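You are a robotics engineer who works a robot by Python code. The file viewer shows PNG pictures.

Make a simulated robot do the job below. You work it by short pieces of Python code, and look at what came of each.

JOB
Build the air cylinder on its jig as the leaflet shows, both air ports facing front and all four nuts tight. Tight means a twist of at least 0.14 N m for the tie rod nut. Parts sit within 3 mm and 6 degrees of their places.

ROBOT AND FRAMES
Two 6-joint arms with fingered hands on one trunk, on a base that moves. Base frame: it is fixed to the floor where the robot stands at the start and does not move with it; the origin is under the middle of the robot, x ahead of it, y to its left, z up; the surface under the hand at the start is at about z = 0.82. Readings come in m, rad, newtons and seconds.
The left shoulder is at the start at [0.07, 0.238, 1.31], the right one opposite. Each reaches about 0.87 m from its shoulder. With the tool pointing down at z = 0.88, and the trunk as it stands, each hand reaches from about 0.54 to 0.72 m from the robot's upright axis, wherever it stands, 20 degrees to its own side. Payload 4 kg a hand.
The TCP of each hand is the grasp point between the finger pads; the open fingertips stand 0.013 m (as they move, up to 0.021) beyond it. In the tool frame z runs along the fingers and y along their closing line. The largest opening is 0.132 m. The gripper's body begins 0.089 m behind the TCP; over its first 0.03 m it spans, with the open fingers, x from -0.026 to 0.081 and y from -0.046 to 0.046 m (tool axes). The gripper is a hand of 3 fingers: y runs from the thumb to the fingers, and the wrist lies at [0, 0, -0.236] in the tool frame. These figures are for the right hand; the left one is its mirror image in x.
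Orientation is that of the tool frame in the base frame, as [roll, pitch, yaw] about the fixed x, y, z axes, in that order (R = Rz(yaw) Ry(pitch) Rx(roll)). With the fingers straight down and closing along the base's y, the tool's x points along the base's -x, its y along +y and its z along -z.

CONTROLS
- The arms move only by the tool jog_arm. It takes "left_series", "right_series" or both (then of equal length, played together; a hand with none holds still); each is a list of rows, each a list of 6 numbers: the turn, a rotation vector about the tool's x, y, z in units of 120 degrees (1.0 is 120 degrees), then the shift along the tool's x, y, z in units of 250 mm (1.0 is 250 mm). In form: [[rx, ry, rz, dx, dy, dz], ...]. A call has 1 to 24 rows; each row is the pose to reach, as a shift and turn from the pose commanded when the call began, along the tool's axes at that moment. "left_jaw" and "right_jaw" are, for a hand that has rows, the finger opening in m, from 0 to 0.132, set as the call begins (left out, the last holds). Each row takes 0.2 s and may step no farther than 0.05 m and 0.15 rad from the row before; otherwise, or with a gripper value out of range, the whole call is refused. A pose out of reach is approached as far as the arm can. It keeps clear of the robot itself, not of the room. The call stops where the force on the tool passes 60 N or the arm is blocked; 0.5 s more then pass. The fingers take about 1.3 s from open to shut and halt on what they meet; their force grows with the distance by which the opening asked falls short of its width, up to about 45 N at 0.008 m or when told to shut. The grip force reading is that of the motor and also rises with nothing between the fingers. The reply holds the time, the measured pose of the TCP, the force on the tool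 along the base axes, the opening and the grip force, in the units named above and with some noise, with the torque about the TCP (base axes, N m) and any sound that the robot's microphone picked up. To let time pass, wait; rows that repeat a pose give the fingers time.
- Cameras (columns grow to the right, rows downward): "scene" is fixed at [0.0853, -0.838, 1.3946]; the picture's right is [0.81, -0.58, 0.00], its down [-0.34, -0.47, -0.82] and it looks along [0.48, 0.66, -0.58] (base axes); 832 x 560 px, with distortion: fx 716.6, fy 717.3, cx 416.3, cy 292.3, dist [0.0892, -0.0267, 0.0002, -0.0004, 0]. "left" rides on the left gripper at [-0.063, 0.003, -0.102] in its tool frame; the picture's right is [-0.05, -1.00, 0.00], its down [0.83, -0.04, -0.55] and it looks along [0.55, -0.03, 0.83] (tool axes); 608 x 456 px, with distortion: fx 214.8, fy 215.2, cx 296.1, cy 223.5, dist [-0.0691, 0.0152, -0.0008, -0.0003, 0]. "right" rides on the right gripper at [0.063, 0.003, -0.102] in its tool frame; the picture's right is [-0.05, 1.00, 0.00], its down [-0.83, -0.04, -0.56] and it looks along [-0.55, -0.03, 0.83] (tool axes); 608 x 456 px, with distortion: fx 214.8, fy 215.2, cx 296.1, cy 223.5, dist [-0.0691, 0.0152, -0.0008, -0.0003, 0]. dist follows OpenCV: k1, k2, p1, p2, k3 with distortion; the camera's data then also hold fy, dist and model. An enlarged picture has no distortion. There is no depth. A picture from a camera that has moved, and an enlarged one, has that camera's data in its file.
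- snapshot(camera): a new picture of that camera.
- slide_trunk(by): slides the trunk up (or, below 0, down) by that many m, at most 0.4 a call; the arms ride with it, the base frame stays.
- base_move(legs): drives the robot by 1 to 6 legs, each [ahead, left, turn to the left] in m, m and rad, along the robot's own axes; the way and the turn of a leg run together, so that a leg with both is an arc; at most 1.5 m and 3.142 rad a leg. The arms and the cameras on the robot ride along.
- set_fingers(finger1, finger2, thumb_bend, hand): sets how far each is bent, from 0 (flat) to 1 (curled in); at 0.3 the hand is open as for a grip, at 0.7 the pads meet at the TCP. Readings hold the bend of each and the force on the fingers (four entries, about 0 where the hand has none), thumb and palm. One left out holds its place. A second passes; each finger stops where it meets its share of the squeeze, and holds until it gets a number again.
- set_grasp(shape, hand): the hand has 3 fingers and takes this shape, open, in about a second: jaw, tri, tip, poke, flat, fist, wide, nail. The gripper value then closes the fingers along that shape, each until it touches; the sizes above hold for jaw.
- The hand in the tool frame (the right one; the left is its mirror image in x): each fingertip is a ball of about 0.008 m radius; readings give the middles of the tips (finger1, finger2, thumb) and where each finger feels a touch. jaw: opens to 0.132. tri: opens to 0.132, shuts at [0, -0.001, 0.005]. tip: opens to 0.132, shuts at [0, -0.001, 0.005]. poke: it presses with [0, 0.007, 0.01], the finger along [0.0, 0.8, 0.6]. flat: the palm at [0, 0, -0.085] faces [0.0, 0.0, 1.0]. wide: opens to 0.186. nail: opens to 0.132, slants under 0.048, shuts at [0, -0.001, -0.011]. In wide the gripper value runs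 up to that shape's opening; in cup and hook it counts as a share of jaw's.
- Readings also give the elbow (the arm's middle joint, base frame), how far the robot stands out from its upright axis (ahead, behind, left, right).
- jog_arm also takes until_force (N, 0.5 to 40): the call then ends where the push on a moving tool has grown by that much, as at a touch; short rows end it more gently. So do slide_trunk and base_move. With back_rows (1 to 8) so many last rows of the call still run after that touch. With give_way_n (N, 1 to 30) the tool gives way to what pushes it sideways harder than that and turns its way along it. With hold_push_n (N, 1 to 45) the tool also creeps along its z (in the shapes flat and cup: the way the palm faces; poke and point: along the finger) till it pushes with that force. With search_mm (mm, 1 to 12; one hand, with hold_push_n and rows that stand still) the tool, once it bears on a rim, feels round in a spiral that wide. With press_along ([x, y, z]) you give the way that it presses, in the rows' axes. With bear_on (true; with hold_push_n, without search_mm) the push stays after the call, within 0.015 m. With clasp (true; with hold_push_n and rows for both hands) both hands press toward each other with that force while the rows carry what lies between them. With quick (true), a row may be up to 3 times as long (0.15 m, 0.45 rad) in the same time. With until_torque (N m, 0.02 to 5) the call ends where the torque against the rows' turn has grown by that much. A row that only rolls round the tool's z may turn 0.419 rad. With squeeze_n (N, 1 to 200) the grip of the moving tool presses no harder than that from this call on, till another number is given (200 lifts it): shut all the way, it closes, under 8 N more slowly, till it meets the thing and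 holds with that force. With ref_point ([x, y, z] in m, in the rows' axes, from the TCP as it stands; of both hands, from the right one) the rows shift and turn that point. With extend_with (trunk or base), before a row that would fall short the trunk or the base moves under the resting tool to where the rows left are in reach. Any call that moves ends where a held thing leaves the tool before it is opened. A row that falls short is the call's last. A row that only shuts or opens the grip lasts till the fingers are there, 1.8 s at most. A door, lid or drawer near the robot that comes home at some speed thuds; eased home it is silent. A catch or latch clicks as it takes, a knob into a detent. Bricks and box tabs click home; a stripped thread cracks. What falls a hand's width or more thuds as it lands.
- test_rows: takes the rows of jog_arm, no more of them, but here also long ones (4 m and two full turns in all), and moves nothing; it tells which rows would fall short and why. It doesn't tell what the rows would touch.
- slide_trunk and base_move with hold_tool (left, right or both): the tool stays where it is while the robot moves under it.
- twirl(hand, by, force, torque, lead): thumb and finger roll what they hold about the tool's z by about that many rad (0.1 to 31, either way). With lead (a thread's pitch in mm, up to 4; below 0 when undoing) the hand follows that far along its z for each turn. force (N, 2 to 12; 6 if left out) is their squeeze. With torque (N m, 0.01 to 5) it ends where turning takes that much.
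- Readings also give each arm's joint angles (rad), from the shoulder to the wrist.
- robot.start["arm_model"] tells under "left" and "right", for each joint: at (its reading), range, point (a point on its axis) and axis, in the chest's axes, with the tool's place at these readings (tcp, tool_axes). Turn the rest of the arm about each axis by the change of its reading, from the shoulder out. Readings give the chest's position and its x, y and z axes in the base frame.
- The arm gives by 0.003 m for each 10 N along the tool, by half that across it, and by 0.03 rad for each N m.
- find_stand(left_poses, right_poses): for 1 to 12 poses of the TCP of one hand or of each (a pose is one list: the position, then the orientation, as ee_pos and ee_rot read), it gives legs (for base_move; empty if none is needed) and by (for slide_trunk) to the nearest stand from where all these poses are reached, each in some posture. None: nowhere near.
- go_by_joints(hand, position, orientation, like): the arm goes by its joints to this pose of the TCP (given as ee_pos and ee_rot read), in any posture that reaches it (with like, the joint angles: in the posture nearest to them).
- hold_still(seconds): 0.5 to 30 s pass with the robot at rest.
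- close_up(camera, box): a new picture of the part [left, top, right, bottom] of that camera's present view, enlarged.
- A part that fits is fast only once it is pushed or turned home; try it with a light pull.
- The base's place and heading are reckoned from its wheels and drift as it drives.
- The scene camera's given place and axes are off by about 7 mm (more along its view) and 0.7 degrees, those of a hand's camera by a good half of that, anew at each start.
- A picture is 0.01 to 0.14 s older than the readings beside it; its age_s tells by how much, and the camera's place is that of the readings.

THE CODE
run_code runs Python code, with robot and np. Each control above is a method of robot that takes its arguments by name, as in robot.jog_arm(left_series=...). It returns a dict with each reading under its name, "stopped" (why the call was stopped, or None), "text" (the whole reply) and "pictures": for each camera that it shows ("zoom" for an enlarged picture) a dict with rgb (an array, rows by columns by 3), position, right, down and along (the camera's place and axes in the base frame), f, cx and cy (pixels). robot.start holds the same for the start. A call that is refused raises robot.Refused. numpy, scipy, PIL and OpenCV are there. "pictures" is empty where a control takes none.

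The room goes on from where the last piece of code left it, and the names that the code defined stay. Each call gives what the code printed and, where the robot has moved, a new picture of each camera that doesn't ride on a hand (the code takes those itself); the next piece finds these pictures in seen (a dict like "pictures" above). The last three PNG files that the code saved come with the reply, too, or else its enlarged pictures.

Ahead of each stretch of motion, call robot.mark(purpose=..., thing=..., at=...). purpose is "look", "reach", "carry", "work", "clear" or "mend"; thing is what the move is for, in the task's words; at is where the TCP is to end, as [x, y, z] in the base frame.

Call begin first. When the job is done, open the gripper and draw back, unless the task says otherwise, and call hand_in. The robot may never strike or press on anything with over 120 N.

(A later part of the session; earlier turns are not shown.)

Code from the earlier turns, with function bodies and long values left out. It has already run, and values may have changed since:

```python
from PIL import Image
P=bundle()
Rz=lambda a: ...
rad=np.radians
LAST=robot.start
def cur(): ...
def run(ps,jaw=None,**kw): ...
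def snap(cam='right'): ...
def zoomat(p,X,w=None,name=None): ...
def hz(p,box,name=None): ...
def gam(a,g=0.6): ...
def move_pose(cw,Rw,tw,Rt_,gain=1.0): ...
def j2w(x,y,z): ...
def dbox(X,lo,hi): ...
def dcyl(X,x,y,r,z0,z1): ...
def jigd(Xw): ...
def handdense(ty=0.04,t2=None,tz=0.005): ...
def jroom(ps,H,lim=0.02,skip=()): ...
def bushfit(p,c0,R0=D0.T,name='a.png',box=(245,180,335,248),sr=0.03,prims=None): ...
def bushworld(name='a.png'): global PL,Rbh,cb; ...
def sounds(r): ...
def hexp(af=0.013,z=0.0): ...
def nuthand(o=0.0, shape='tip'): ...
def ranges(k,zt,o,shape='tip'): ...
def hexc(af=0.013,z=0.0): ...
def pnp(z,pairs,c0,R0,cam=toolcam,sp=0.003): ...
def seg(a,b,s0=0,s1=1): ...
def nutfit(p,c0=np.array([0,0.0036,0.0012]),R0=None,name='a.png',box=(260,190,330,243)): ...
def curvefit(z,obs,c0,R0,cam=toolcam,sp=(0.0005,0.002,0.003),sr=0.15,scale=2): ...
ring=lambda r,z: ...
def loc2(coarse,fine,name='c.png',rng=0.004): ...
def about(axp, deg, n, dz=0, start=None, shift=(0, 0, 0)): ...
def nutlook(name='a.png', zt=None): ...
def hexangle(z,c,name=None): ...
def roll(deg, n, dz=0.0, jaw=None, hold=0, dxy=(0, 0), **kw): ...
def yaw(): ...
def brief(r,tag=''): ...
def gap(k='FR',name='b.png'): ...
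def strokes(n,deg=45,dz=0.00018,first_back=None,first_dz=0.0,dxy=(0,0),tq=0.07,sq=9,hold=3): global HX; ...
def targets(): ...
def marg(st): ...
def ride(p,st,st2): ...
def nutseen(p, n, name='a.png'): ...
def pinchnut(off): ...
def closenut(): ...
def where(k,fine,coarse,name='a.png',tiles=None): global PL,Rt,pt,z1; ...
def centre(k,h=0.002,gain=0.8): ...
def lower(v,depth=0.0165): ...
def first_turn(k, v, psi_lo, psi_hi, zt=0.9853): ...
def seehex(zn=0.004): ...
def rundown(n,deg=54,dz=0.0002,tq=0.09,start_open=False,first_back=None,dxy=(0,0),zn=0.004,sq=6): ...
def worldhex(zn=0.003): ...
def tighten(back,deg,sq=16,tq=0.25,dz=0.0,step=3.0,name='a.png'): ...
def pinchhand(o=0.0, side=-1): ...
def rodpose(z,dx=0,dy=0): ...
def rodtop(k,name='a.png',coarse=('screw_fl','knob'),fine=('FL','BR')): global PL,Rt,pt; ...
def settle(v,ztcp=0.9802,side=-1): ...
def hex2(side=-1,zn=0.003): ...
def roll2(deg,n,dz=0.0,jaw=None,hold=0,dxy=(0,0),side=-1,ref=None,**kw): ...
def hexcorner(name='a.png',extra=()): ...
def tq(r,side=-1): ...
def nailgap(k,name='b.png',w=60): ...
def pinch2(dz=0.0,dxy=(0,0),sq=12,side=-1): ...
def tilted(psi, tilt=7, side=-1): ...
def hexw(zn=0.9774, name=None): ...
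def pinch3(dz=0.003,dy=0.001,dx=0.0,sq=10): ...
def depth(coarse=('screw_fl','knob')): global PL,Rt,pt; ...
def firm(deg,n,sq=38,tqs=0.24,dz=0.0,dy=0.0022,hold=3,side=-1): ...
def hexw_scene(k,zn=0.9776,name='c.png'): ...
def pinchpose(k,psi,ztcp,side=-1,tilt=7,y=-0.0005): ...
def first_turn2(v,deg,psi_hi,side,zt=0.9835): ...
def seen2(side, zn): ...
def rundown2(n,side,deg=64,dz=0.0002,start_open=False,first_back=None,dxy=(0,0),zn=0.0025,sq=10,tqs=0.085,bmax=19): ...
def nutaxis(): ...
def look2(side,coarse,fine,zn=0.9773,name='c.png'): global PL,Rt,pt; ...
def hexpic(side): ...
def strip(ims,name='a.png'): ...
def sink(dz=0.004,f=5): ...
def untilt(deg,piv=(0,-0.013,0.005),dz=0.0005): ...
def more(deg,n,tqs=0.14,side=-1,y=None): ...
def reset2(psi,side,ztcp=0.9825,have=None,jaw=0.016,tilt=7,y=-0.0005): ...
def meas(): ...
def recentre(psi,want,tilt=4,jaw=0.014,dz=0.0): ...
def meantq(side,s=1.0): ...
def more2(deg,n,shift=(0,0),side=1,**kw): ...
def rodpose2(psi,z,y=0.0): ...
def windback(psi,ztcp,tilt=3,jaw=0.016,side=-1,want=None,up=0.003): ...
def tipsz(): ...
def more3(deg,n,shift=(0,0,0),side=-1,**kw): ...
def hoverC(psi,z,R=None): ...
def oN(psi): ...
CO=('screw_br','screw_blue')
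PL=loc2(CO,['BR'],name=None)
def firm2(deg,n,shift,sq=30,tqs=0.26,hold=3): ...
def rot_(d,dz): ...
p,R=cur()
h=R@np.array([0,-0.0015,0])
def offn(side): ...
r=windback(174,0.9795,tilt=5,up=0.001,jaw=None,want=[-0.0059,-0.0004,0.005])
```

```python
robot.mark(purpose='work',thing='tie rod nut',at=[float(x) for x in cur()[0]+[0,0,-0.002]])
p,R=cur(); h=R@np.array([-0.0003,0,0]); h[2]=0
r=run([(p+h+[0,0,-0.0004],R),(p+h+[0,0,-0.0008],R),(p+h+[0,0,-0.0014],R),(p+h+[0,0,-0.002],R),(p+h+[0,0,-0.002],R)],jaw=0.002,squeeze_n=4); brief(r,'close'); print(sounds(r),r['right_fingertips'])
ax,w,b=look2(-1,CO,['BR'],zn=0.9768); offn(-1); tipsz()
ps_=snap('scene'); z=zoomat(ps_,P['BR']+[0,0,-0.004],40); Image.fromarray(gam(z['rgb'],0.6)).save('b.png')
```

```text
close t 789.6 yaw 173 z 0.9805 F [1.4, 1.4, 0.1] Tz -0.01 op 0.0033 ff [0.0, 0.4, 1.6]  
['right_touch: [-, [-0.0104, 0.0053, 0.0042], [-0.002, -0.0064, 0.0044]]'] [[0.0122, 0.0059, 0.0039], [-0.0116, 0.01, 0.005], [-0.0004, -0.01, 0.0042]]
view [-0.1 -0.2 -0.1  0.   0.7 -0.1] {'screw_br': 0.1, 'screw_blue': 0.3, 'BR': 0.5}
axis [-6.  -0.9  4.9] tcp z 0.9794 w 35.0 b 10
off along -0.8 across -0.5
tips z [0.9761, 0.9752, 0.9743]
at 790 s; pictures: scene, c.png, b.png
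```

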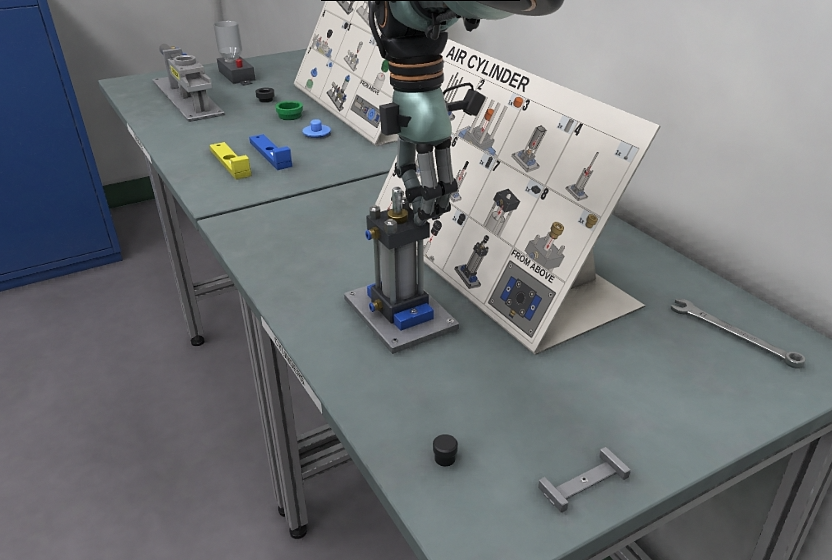

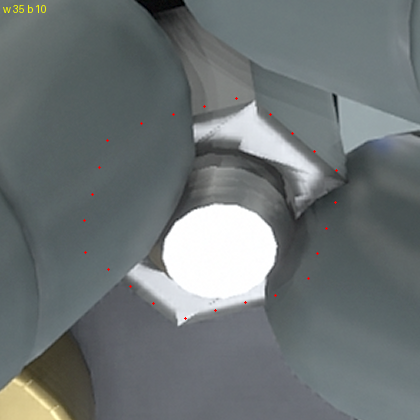

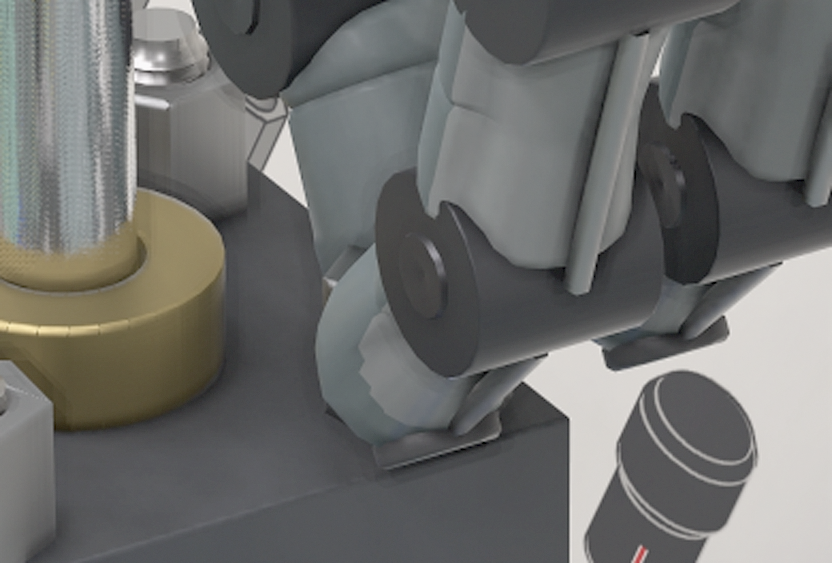

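```python
r=meantq(-1,0.5); print(r['right_touch'],r['right_bend'],r['right_opening'],r['right_grasp_force'])
ax,w,b=look2(-1,CO,['BR'],zn=0.9768); offn(-1); tipsz()
Image.fromarray(gam(hz(PL,(236,175,336,250))['rgb'],0.7)).resize((912,684),Image.BICUBIC).save('a.png')
```

```text
mean F [0.1 1.2 0. ] T [ 0.03  0.03 -0.02] about nut -0.013 clock 790.1 [[0.0119, 0.0051, 0.0038], [-0.0125, 0.0081, 0.0052], [-0.0004, -0.01, 0.0042]] [0.0, 1.0, 0.0, 0.0, 2.3, 0.0]
[None, [-0.0104, 0.0052, 0.0037], [-0.0014, -0.0057, 0.0038]] [0.71, 0.69, 0.69] 0.0029 4.0
view [-0.1 -0.2 -0.2  0.   0.6 -0. ] {'screw_br': 0.2, 'screw_blue': 0.3, 'BR': 0.5}
axis [-6.  -0.6  4.9] tcp z 0.9793 w 35.0 b 10
off along 0.3 across 0.1
tips z [0.976, 0.9747, 0.9742]
at 790 s; pictures: scene, c.png, a.png
```

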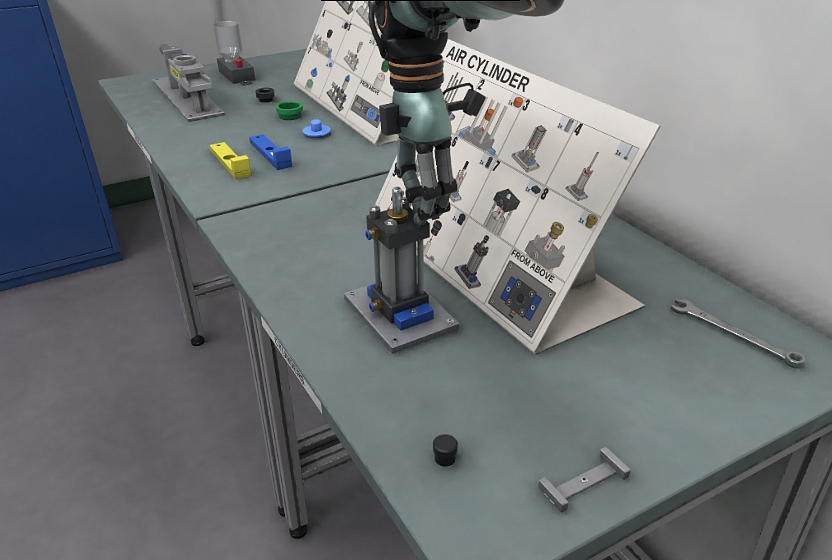

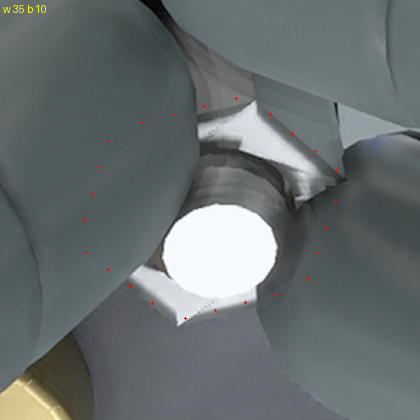

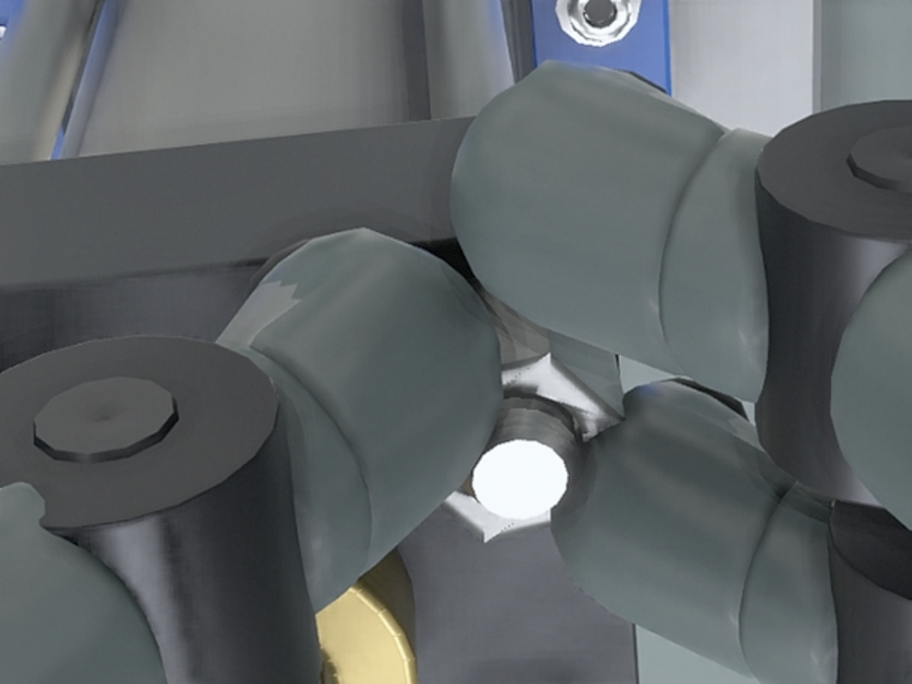

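```python
p,R=cur(); c=p+R@nutaxis(); Q=Rz(rad(5)); g=(c+Q@(p-c),Q@R)
r=run([g,g]); brief(r,'back'); print(sounds(r),r['right_fingertips'])
p,R=cur(); h=R@np.array([0,0.0008,0]); h[2]=-0.001
r=run([(p+h*0.6,R),(p+h,R),(p+h,R)],squeeze_n=24); brief(r,'squeeze'); print(sounds(r),r['right_fingertips'],'tq %.3f'%tq(r,-1),np.round(cur()[1].T@np.array(r['right_force']),1))
ax,w,b=look2(-1,CO,['BR'],zn=0.9768); offn(-1); tipsz()
```

```text
back t 790.9 yaw 179 z 0.9791 F [0.3, 1.4, -0.2] Tz -0.01 op 0.0028 ff [0.1, 0.4, 2.1]  
['right_touch: [-, [-0.0097, 0.0044, 0.003], [-0.0019, -0.0055, 0.0046]]'] [[0.0119, 0.0051, 0.0038], [-0.0113, 0.0103, 0.0043], [0.0004, -0.009, 0.0029]]
squeeze t 791.9 yaw 179 z 0.9789 F [2.1, 5.5, 1.4] Tz 0.01 op 0.001 ff [0.0, 9.7, 16.9]  
['right_touch: [-, [-0.0087, 0.0071, 0.0096], [-0.0008, -0.0031, 0.0019]]'] [[0.0122, -0.005, 0.0005], [-0.0122, 0.0093, 0.005], [0.0001, -0.0061, 0.0017]] tq 0.043 [ 2.  -5.4 -1.9]
view [ 1.5  0.5  0.   0.1 -1.3 -0.6] {'screw_br': 0.5, 'screw_blue': 2.1, 'BR': 0.7}
axis [-6.3  1.2  5.1] tcp z 0.9772 w 37.0 b 7
off along -0.1 across -0.5
tips z [0.9764, 0.973, 0.975]
at 792 s; pictures: scene, c.png
```

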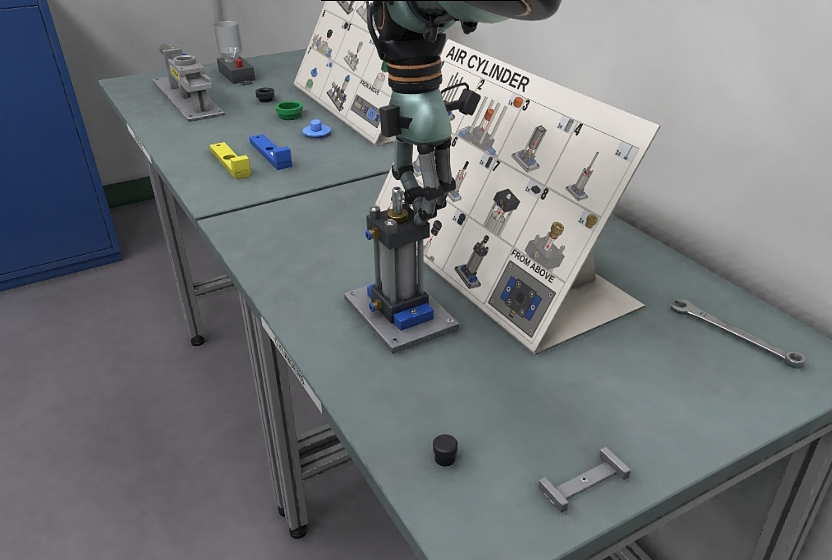

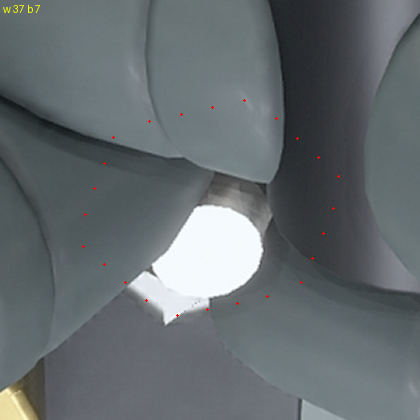

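```python
robot.mark(purpose='mend',thing='tie rod nut',at=[float(x) for x in cur()[0]+[0,0,0.003]])
p,R=cur(); h=R@np.array([0.0006,-0.0016,0]); h[2]=0
r=run([(p+h*0.6+[0,0,0.001],R),(p+h+[0,0,0.0025],R),(p+h+[0,0,0.0035],R)],jaw=0.015,squeeze_n=5); brief(r,'open'); print(sounds(r),r['right_fingertips'])
ax,w,b=look2(-1,CO,['BR'],zn=0.9768); offn(-1); tipsz()
ps_=snap('scene'); z=zoomat(ps_,P['BR']+[0,0,-0.004],40); Image.fromarray(gam(z['rgb'],0.6)).save('b.png')
```

```text
open t 793.0 yaw 178 z 0.9810 F [0.2, -1.0, -0.3] Tz -0.03 op 0.0161 ff [0.0, 0.1, 0.0]  
[] [[0.0122, 0.0119, 0.0037], [-0.0121, 0.015, 0.0048], [-0.0001, -0.0171, 0.0025]]
view [ 1.1 -0.4 -0.2 -1.  -1.5 -0.4] {'screw_br': 0.5, 'screw_blue': 0.4, 'BR': 0.4}
axis [-6.8 -0.4  4.9] tcp z 0.9810 w 41.0 b 11
off along 0.9 across -0.6
tips z [0.9785, 0.9775, 0.977]
at 793 s; pictures: scene, c.png, b.png
```

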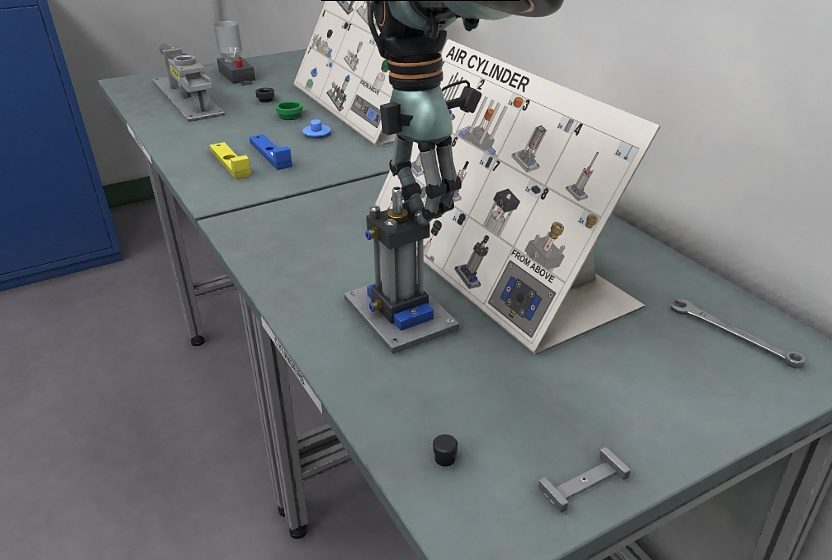

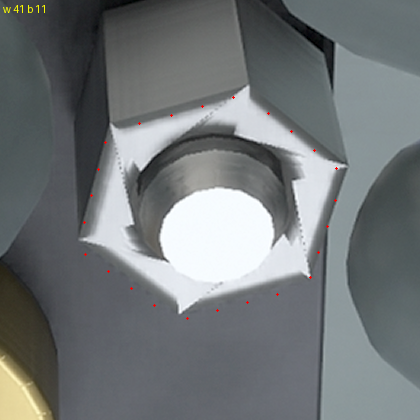

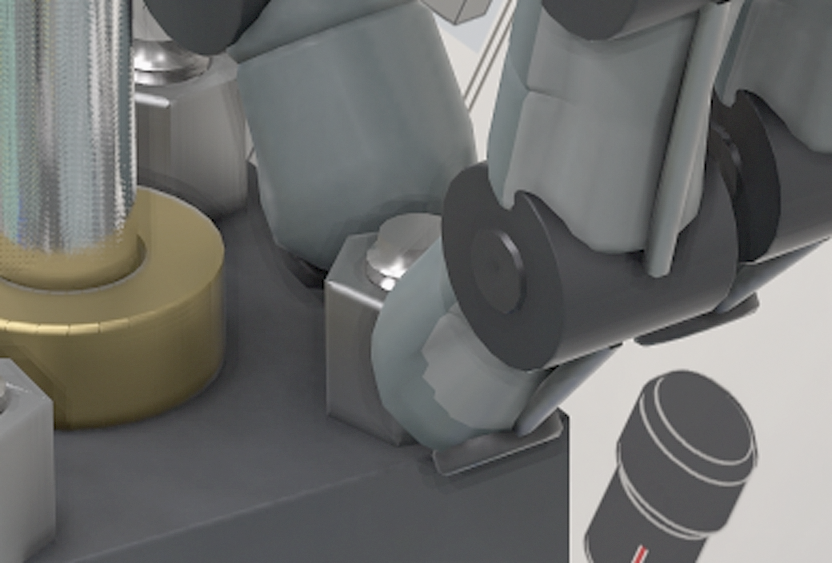

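```python
r=windback(185.5,0.9803,tilt=4.5,up=0.0008,jaw=None,want=[-0.006,-0.0004,0.005])
ax,w,b=look2(-1,CO,['BR'],zn=0.9768); offn(-1); tipsz()
```

```text
back t 793.9 yaw 185 z 0.9816 F [-0.9, -0.5, 0.5] Tz 0.0 op 0.0153 ff [0.0, 0.0, 0.0]  
    [] [[0.0121, 0.0147, 0.0051], [-0.0121, 0.015, 0.0048], [-0.0003, -0.0165, 0.0041]]
view [ 0.5 -0.6 -0.2 -1.2  0.  -0.2] {'screw_br': 0.2, 'screw_blue': 0.6, 'BR': 0.6}
axis [-5.4  0.   5. ] tcp z 0.9813 w 41.0 b 4
off along 0.5 across 0.8
tips z [0.9773, 0.9777, 0.9759]
at 794 s; pictures: scene, c.png
```

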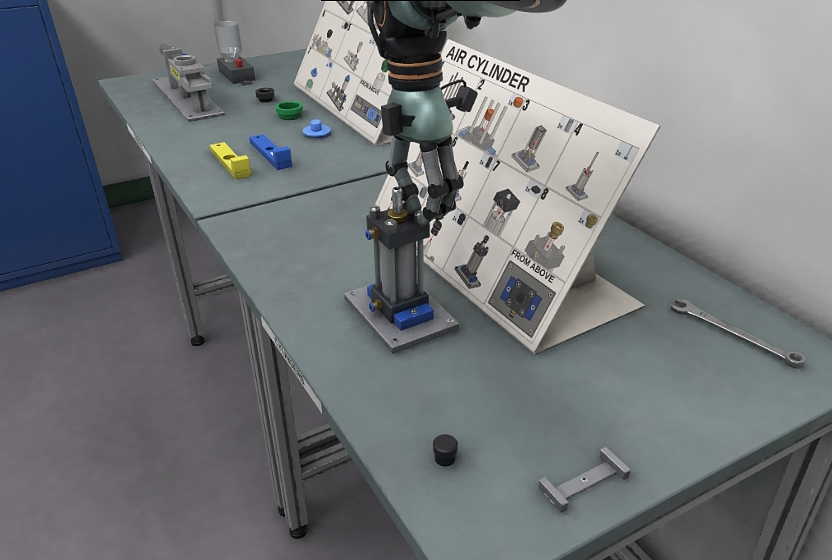

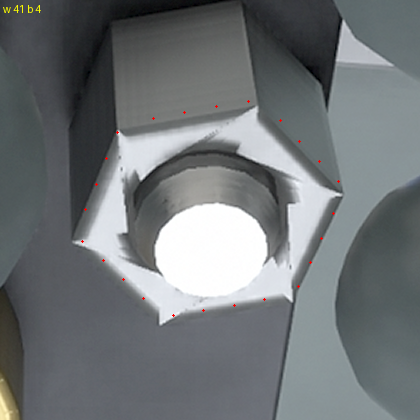

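```python
robot.mark(purpose='work',thing='tie rod nut',at=[float(x) for x in cur()[0]+[0,0,-0.002]])
p,R=cur(); h=R@np.array([0.0006,0.0003,0]); h[2]=-0.0018
r=run([(p+h,R),(p+h,R)]); brief(r,'down')
if r['right_finger forces'][4]<0.4 and r['right_force'][2]<2:
    p,R=cur(); r=run([(p,R)]*3,jaw=0.002,squeeze_n=4); brief(r,'close'); print(sounds(r),r['right_fingertips'])
ax,w,b=look2(-1,CO,['BR'],zn=0.9768); offn(-1); tipsz()
```

```text
down t 794.4 yaw 185 z 0.9802 F [-0.4, 0.5, 1.3] Tz 0.01 op 0.0154 ff [0.1, 0.0, 0.1]  
close t 795.9 yaw 185 z 0.9799 F [0.6, 0.3, 0.9] Tz 0.04 op 0.0003 ff [0.1, 1.7, 2.7]  
['right_touch: [-, [-0.0111, 0.006, 0.005], [-0.0014, -0.0046, 0.0043]]'] [[0.0123, 0.0037, 0.0044], [-0.0119, 0.0081, 0.0049], [0.0003, -0.0086, 0.0036]]
view [ 0.9 -0.  -0.1 -1.4 -0.6 -0.3] {'screw_br': 0.6, 'screw_blue': 1.6, 'BR': 0.7}
axis [-6.  -0.4  5. ] tcp z 0.9788 w 47.0 b 10
off along -0.1 across -0.0
tips z [0.9747, 0.9745, 0.9746]
at 796 s; pictures: scene, c.png
```

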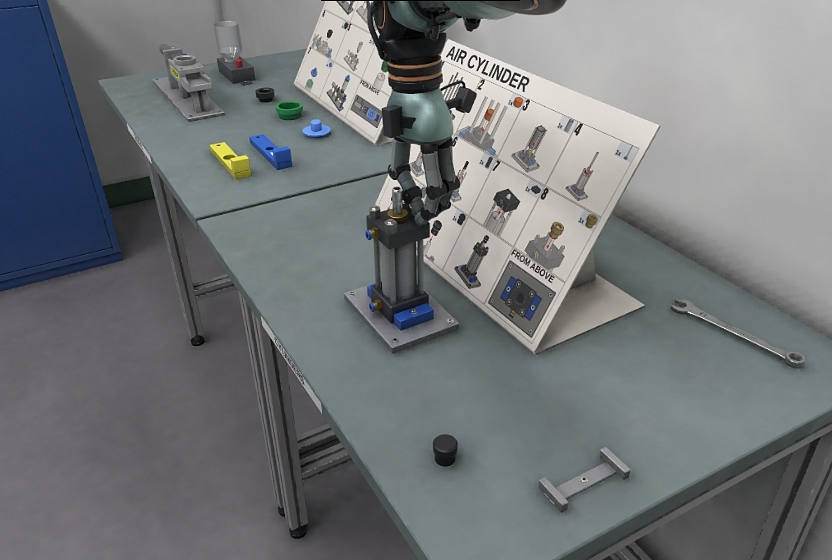

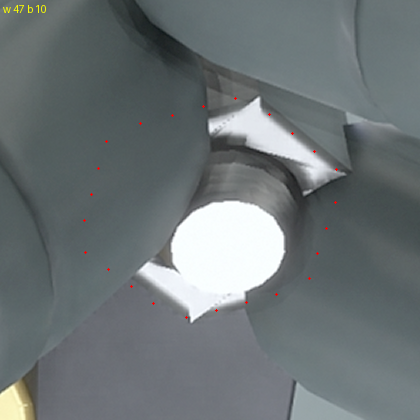

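```python
r=firm2(12,3,(0.0,0.0008,0.0),sq=30,tqs=0.26)
print(r['text'][-600:])
ax,w,b=look2(-1,CO,['BR'],zn=0.9768); offn(-1); tipsz()
```

```text
turn t 797.6 yaw 173 z 0.9789 F [1.9, 3.3, 1.4] Tz 0.09 op 0.0 ff [0.1, 16.7, 27.0]  
    ['right_touch: [-, [-0.0094, 0.0066, 0.0081], [0.001, -0.0042, 0.0031]]'] [[0.0118, -0.0026, 0.0012], [-0.0119, 0.0081, 0.0049], [-0.0011, -0.0071, 0.0028]] tq 0.111 F tool [ 1.5 -3.4 -1.7]
ertips: [[0.0118, -0.0026, 0.0012], [-0.0119, 0.0081, 0.0049], [-0.0011, -0.0071, 0.0028]]
right_touch: [-, [-0.0094, 0.0066, 0.0081], [0.001, -0.0042, 0.0031]]
right_joint angles: [-0.244, 1.065, 0.0, 1.401, -2.044, 1.323, -0.209]
right_elbow: [0.4201, -0.4769, 1.3301]
right joints allow a turn about the tool's z of: [3.142, -2.793]
trunk travel left (down, up): [-0.933, 0.007]
robot x, y, heading: [-0.1026, -0.4484, 1.394]
stands out: [0.744, 0.271, 0.32, 0.68]
chest position: [-0.0984, -0.4466, 1.4872]
chest axes: [[0.1735, 0.9848, -0.0031], [-0.9848, 0.1735, 0.0015], [0.0021, 0.0028, 1.0]]
view [ 1.2 -0.1 -0.  -1.6 -0.4 -1. ] {'screw_br': 0.7, 'screw_blue': 0.4, 'BR': 0.7}
axis [-6.3  0.5  5.1] tcp z 0.9777 w 48.0 b 23
off along 0.2 across -0.2
tips z [0.9762, 0.9735, 0.9743]
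at 798 s; pictures: scene, c.png
```

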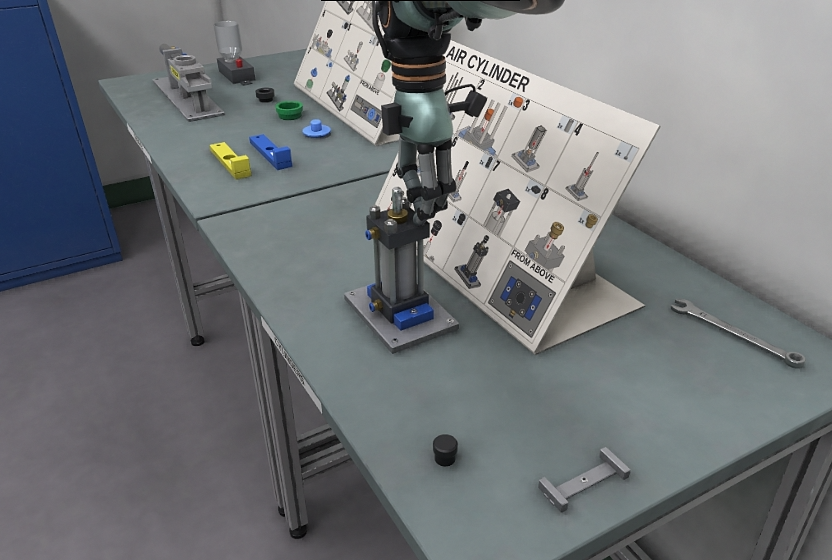

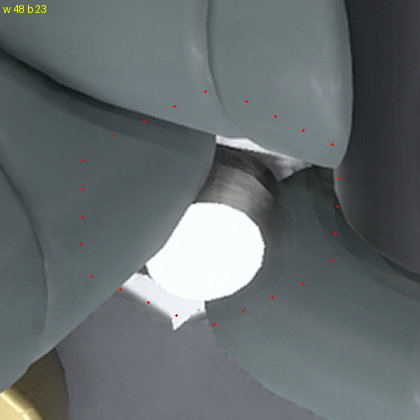

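```python
r=more3(10,4,shift=(0.0,0.0,-0.0014),until_torque=0.17)
ax,w,b=look2(-1,CO,['BR'],zn=0.9768); offn(-1); tipsz()
ps_=snap('scene'); z=zoomat(ps_,P['BR']+[0,0,-0.006],36); Image.fromarray(gam(z['rgb'],0.6)).save('b.png')
```

```text
turn t 798.8 yaw 163 z 0.9803 F [5.4, 1.1, -0.2] Tz 0.09 op 0.0 ff [0.1, 15.0, 29.0]  
    ['right_touch: [-, [-0.0111, 0.0068, 0.0045], [-0.0008, -0.0053, 0.0063]]'] [[0.0118, -0.0026, 0.0012], [-0.0119, 0.0081, 0.0049], [0.0002, -0.0064, 0.0023]] tq 0.102 F tool [ 4.9 -2.6 -0. ]
view [ 1.  -0.2 -0.  -0.4 -1.4 -0.5] {'screw_br': 0.4, 'screw_blue': 0.4, 'BR': 0.3}
axis [-7.6  0.1  5. ] tcp z 0.9785 w 49.0 b -26
off along 0.4 across -1.8
tips z [0.9771, 0.9743, 0.9758]
at 799 s; pictures: scene, c.png, b.png
```

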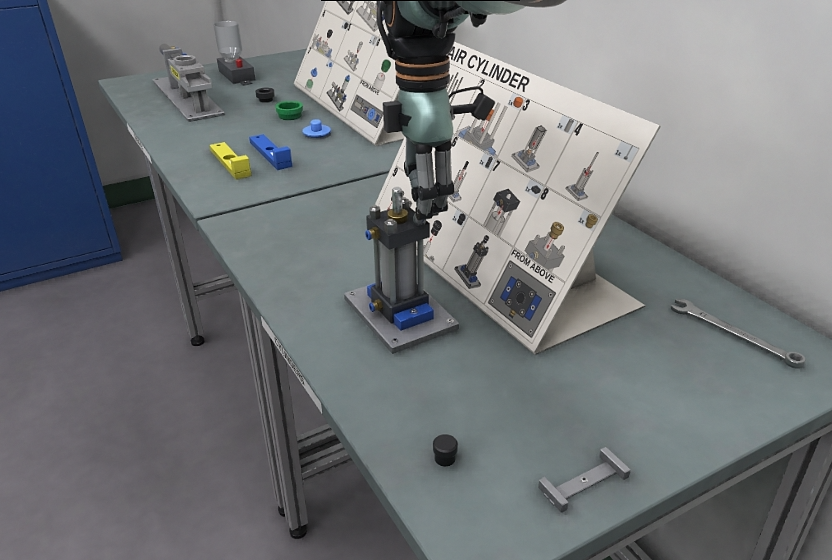

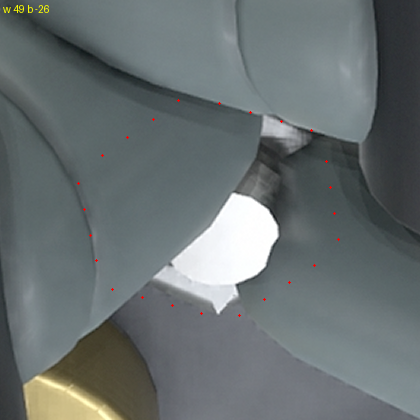

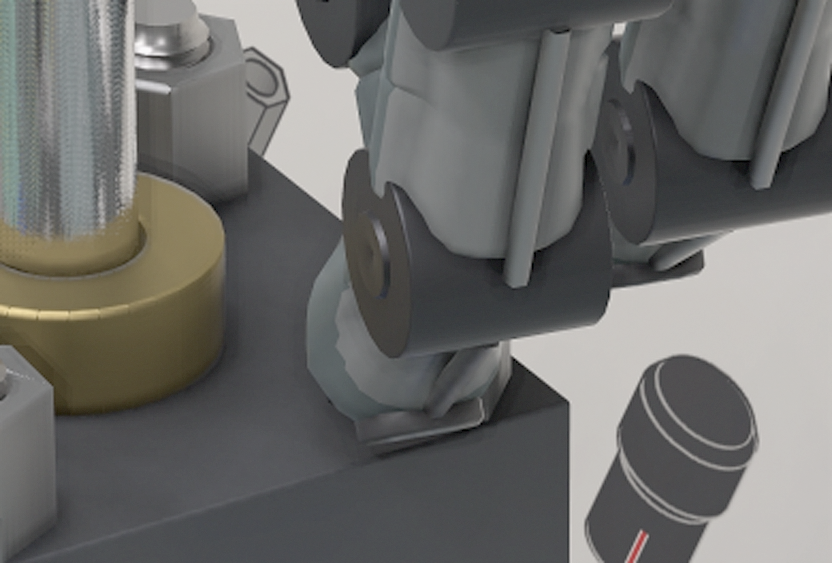

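```python
robot.mark(purpose='mend',thing='tie rod nut',at=[float(x) for x in cur()[0]+[0,0,0.003]])
p,R=cur(); h=R@np.array([0.001,-0.001,0]); h[2]=0
r=run([(p+h*0.6,R),(p+h+[0,0,0.001],R),(p+h+[0,0,0.003],R)],jaw=0.016,squeeze_n=5); brief(r,'open'); print(sounds(r),r['right_fingertips'])
ax,w,b=look2(-1,CO,['BR'],zn=0.9768); offn(-1); tipsz()
ps_=snap('scene'); z=zoomat(ps_,P['BR']+[0,0,-0.006],36); Image.fromarray(gam(z['rgb'],0.6)).save('b.png')
```

```text
open t 801.1 yaw 163 z 0.9832 F [0.1, 0.2, 0.2] Tz -0.04 op 0.0161 ff [0.0, 0.1, 0.1]  
[] [[0.0124, 0.0157, 0.0056], [-0.0114, 0.016, 0.0043], [-0.0003, -0.0169, 0.0043]]
view [ 0.3 -0.9 -0.4 -1.7 -0.5  0.1] {'screw_br': 0.5, 'screw_blue': 0.4, 'BR': 0.4}
axis [-7.4  0.4  5.1] tcp z 0.9833 w 41.0 b 26
off along 1.3 across -1.0
tips z [0.9788, 0.9802, 0.9777]
at 801 s; pictures: scene, c.png, b.png
```

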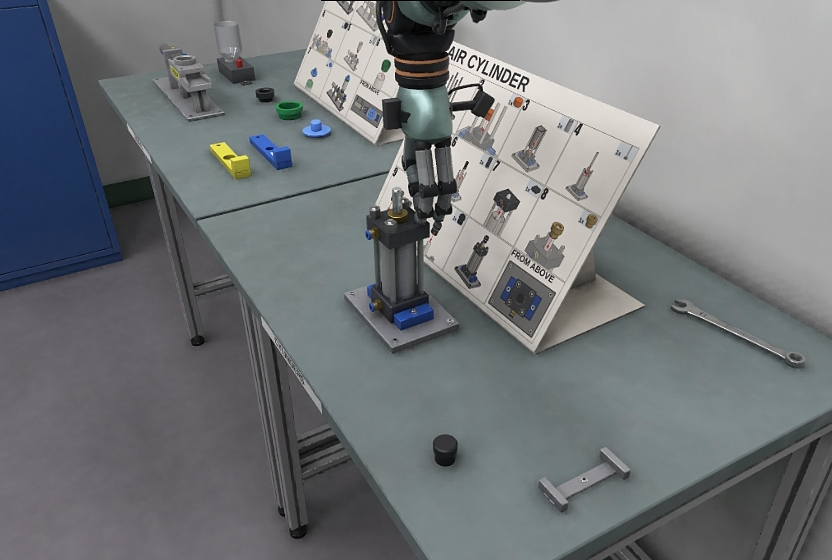

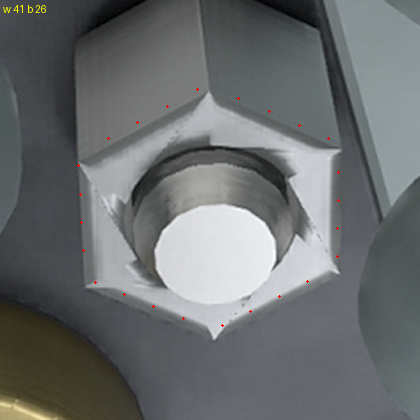

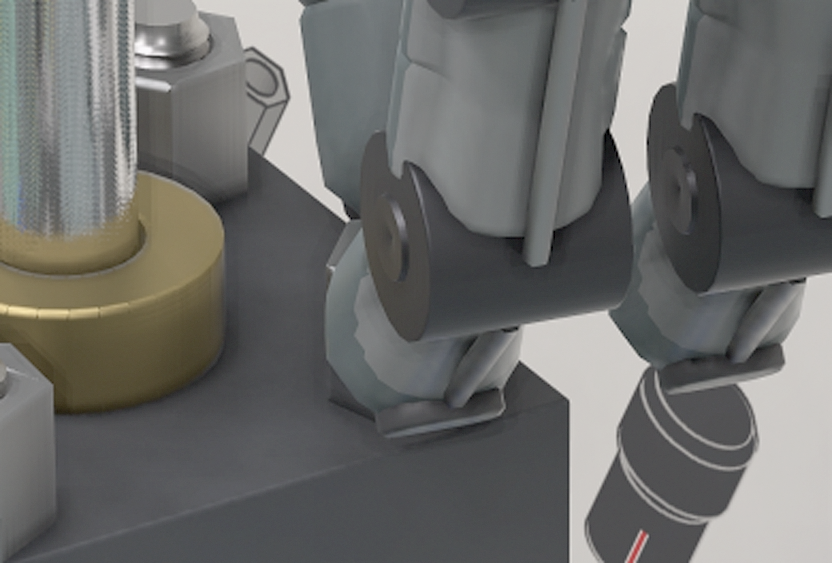

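```python
r=windback(186.5,0.9808,tilt=3.5,up=0.0,jaw=None,want=[-0.006,-0.0004,0.005])
ax,w,b=look2(-1,CO,['BR'],zn=0.9768); offn(-1); tipsz()
ps_=snap('scene'); z=zoomat(ps_,P['BR']+[0,0,-0.006],36); Image.fromarray(gam(z['rgb'],0.6)).save('b.png')
```

```text
back t 802.2 yaw 186 z 0.9814 F [0.5, 0.4, 0.4] Tz -0.01 op 0.0161 ff [0.0, 0.1, 0.1]  
    [] [[0.0124, 0.0157, 0.0056], [-0.0114, 0.016, 0.0043], [-0.0003, -0.0169, 0.0043]]
view [ 1.  -0.  -0.1 -0.1 -0.6 -0.4] {'screw_br': 0.4, 'screw_blue': 0.4, 'BR': 0.4}
axis [-6.2  0.3  5. ] tcp z 0.9800 w 41.0 b 3
off along 0.8 across 0.0
tips z [0.9754, 0.9767, 0.9747]
at 802 s; pictures: scene, c.png, b.png
```

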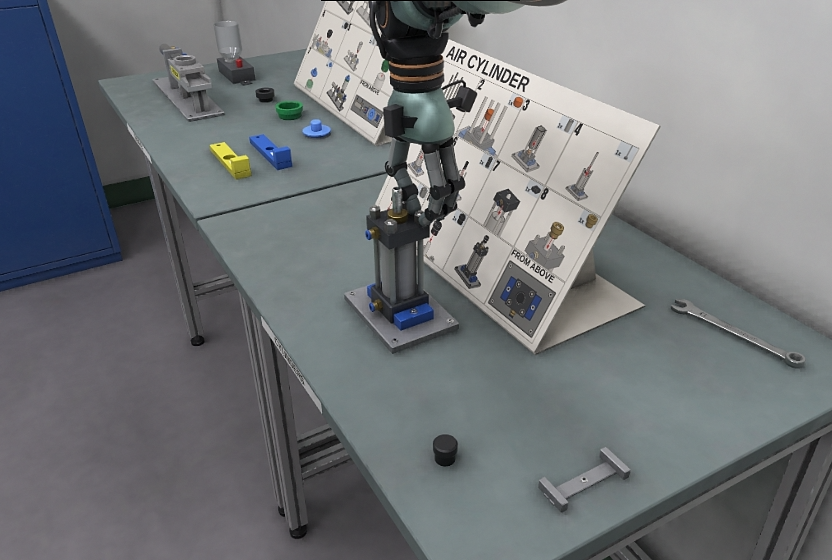

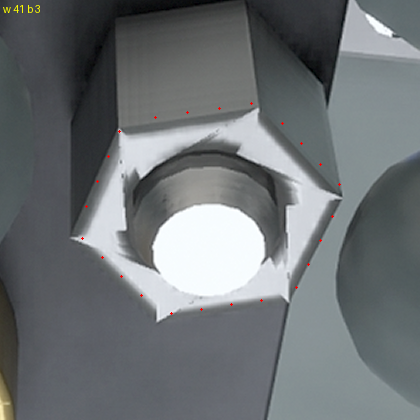

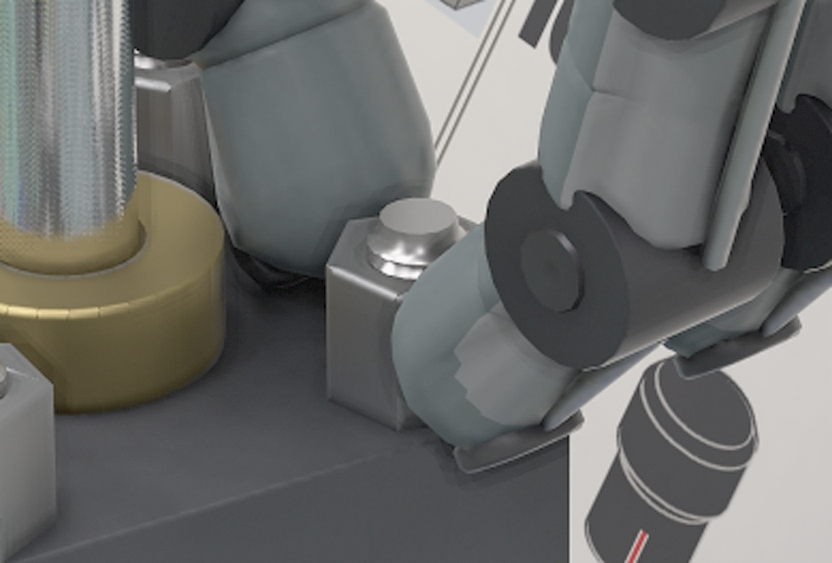

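```python
robot.mark(purpose='work',thing='tie rod nut',at=[float(x) for x in cur()[0]])
p,R=cur(); r=run([(p,R)]*3,jaw=0.002,squeeze_n=4); brief(r,'close'); print(sounds(r),r['right_fingertips'],r['right_grasp_force'])
ax,w,b=look2(-1,CO,['BR'],zn=0.9768); offn(-1); tipsz()
```

```text
close t 803.5 yaw 186 z 0.9814 F [-0.3, 0.1, -0.9] Tz -0.01 op 0.0052 ff [0.1, 2.5, 3.0]  
['right_touch: [-, [-0.0086, 0.007, 0.0058], [-0.003, -0.0049, 0.0037]]'] [[0.0124, 0.0052, 0.0048], [-0.012, 0.0119, 0.0046], [0.0002, -0.0126, 0.005]] 4.0
view [ 0.9 -0.  -0.1 -0.1 -0.6 -0.4] {'screw_br': 0.4, 'screw_blue': 0.4, 'BR': 0.4}
axis [-6.2  0.5  5. ] tcp z 0.9800 w 43.0 b 6
off along 0.9 across 0.1
tips z [0.9755, 0.9761, 0.9742]
at 804 s; pictures: scene, c.png
```

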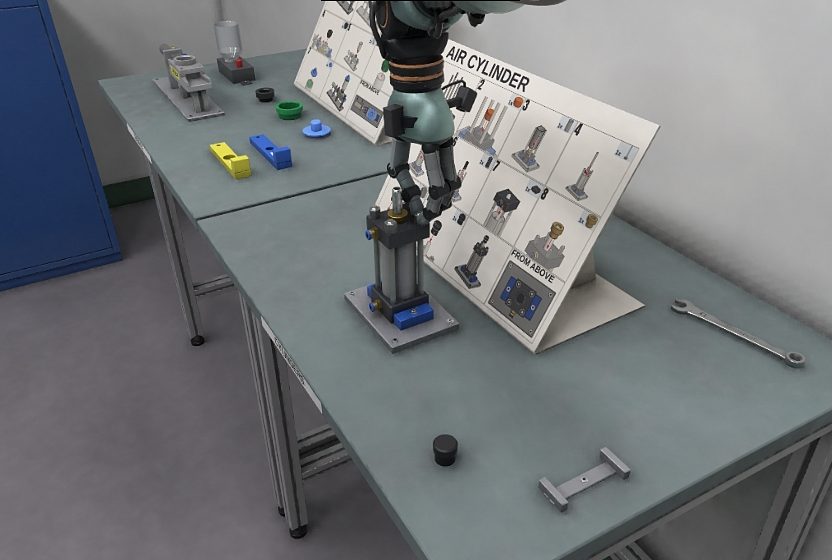

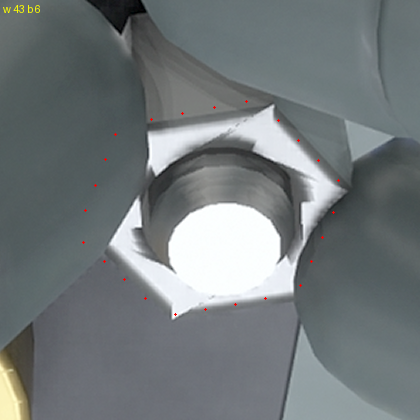

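```python
p,R=cur(); r=run([(p+[0,0,-0.0008],R),(p+[0,0,-0.0014],R)]); brief(r,'down'); print(sounds(r),r['right_fingertips'])
r=firm2(12,3,(0.0,0.0013,0.0012),sq=28,tqs=0.26)
ax,w,b=look2(-1,CO,['BR'],zn=0.9768); offn(-1); tipsz()
```

```text
down t 804.0 yaw 186 z 0.9813 F [0.4, 0.8, 0.8] Tz 0.03 op 0.0049 ff [0.0, 2.9, 3.7]  
['right_touch: [-, [-0.0091, 0.0063, 0.0041], [-0.0027, -0.0049, 0.0044]]'] [[0.0124, 0.0052, 0.0048], [-0.0118, 0.012, 0.0059], [0.0002, -0.0126, 0.005]]
turn t 805.6 yaw 174 z 0.9793 F [0.8, 4.9, 4.9] Tz 0.14 op 0.0039 ff [0.1, 16.7, 25.9]  
    ['right_touch: [-, [-0.0097, 0.007, 0.0055], [-0.0002, -0.0046, 0.003]]'] [[0.0118, -0.0035, -0.0001], [-0.0121, 0.0118, 0.0047], [0.0006, -0.0093, 0.0035]] tq 0.170 F tool [ 0.3 -4.7 -5.2]
view [ 1.1 -0.4 -0.3 -0.3 -1.5 -0.4] {'screw_br': 0.6, 'screw_blue': 0.5, 'BR': 0.4}
axis [-6.2  1.5  5.1] tcp z 0.9783 w 38.0 b 12
off along 0.3 across -0.0
tips z [0.9782, 0.9742, 0.9742]
at 806 s; pictures: scene, c.png
```

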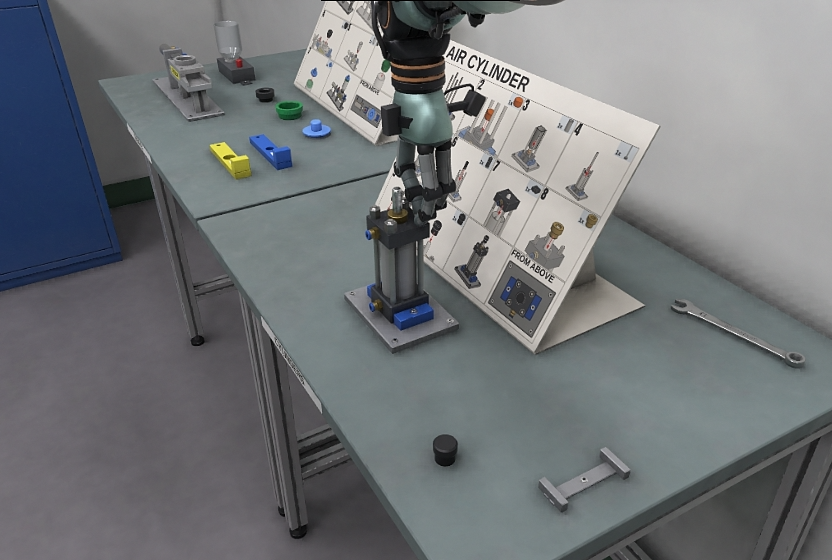

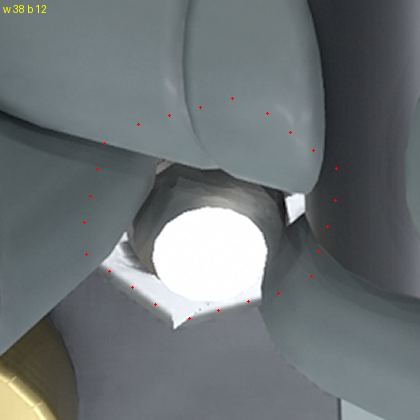

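```python
r=more3(8,4,shift=(0.0,0.0004,-0.0008),squeeze_n=34,until_torque=0.16)
ax,w,b=look2(-1,CO,['BR'],zn=0.9768); offn(-1); tipsz()
```

```text
turn t 806.8 yaw 166 z 0.9799 F [0.9, 7.2, -0.2] Tz 0.13 op 0.0037 ff [0.1, 18.7, 32.3]  
    ['right_touch: [-, [-0.0099, 0.0062, 0.0056], [-0.0001, -0.0041, 0.0031]]'] [[0.012, -0.0051, -0.0007], [-0.0121, 0.0118, 0.0047], [0.0006, -0.0093, 0.0035]] tq 0.176 F tool [-0.9 -7.2 -0.2]
view [ 0.6  0.  -0.1  0.1 -0.6 -0.2] {'screw_br': 0.1, 'screw_blue': 0.4, 'BR': 0.2}
axis [-6.4  1.3  5. ] tcp z 0.9788 w 33.0 b 15
off along 0.3 across -0.4
tips z [0.9793, 0.9747, 0.9748]
at 807 s; pictures: scene, c.png
```

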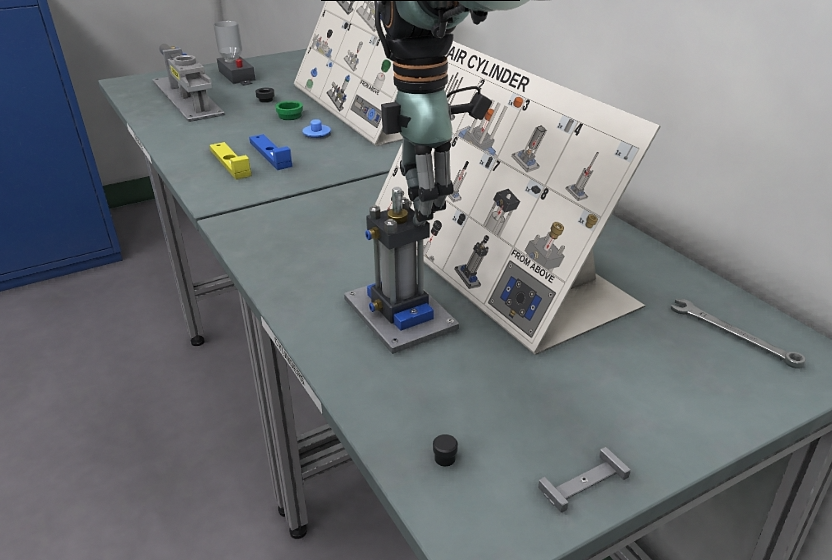

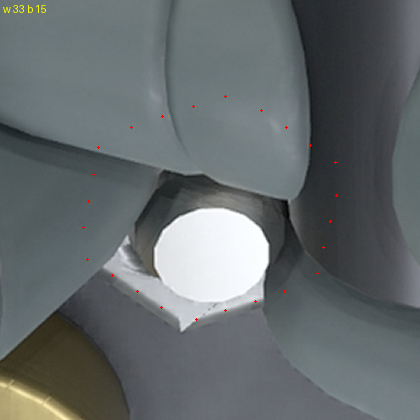

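```python
r=more3(7,4,shift=(0.0,0.0003,0.0002),squeeze_n=38,until_torque=0.15)
r=meantq(-1,0.5); print(sounds(r))
ax,w,b=look2(-1,CO,['BR'],zn=0.9768); offn(-1); tipsz()
```

```text
turn t 807.8 yaw 159 z 0.9789 F [3.2, 8.6, 0.4] Tz 0.15 op 0.0037 ff [0.0, 20.4, 36.3]  
    ['right_touch: [-, [-0.0103, 0.0078, 0.0054], [-0.0001, -0.0047, 0.0033]]'] [[0.012, -0.0059, -0.0013], [-0.0121, 0.0118, 0.0047], [0.0006, -0.0093, 0.0035]] tq 0.209 F tool [-0.  -9.1 -0.9]
mean F [2.8 8.1 0.4] T [-0.01  0.01  0.2 ] about nut 0.256 clock 808.3 [[0.012, -0.0059, -0.0013], [-0.0121, 0.0118, 0.0047], [0.0006, -0.0093, 0.0035]] [0.0, 20.5, 0.0, 0.0, 36.2, 0.1]
['right_touch: [-, [-0.0106, 0.0068, 0.0045], [-0.0004, -0.0056, 0.0032]]']
view [ 0.1 -0.3 -0.2  0.  -0.2  0.1] {'screw_br': 0.4, 'screw_blue': 0.3, 'BR': 0.4}
axis [-6.8  1.3  5.1] tcp z 0.9793 w 26.0 b 15
off along 0.5 across -0.7
tips z [0.9803, 0.9752, 0.9753]
at 808 s; pictures: scene, c.png
```

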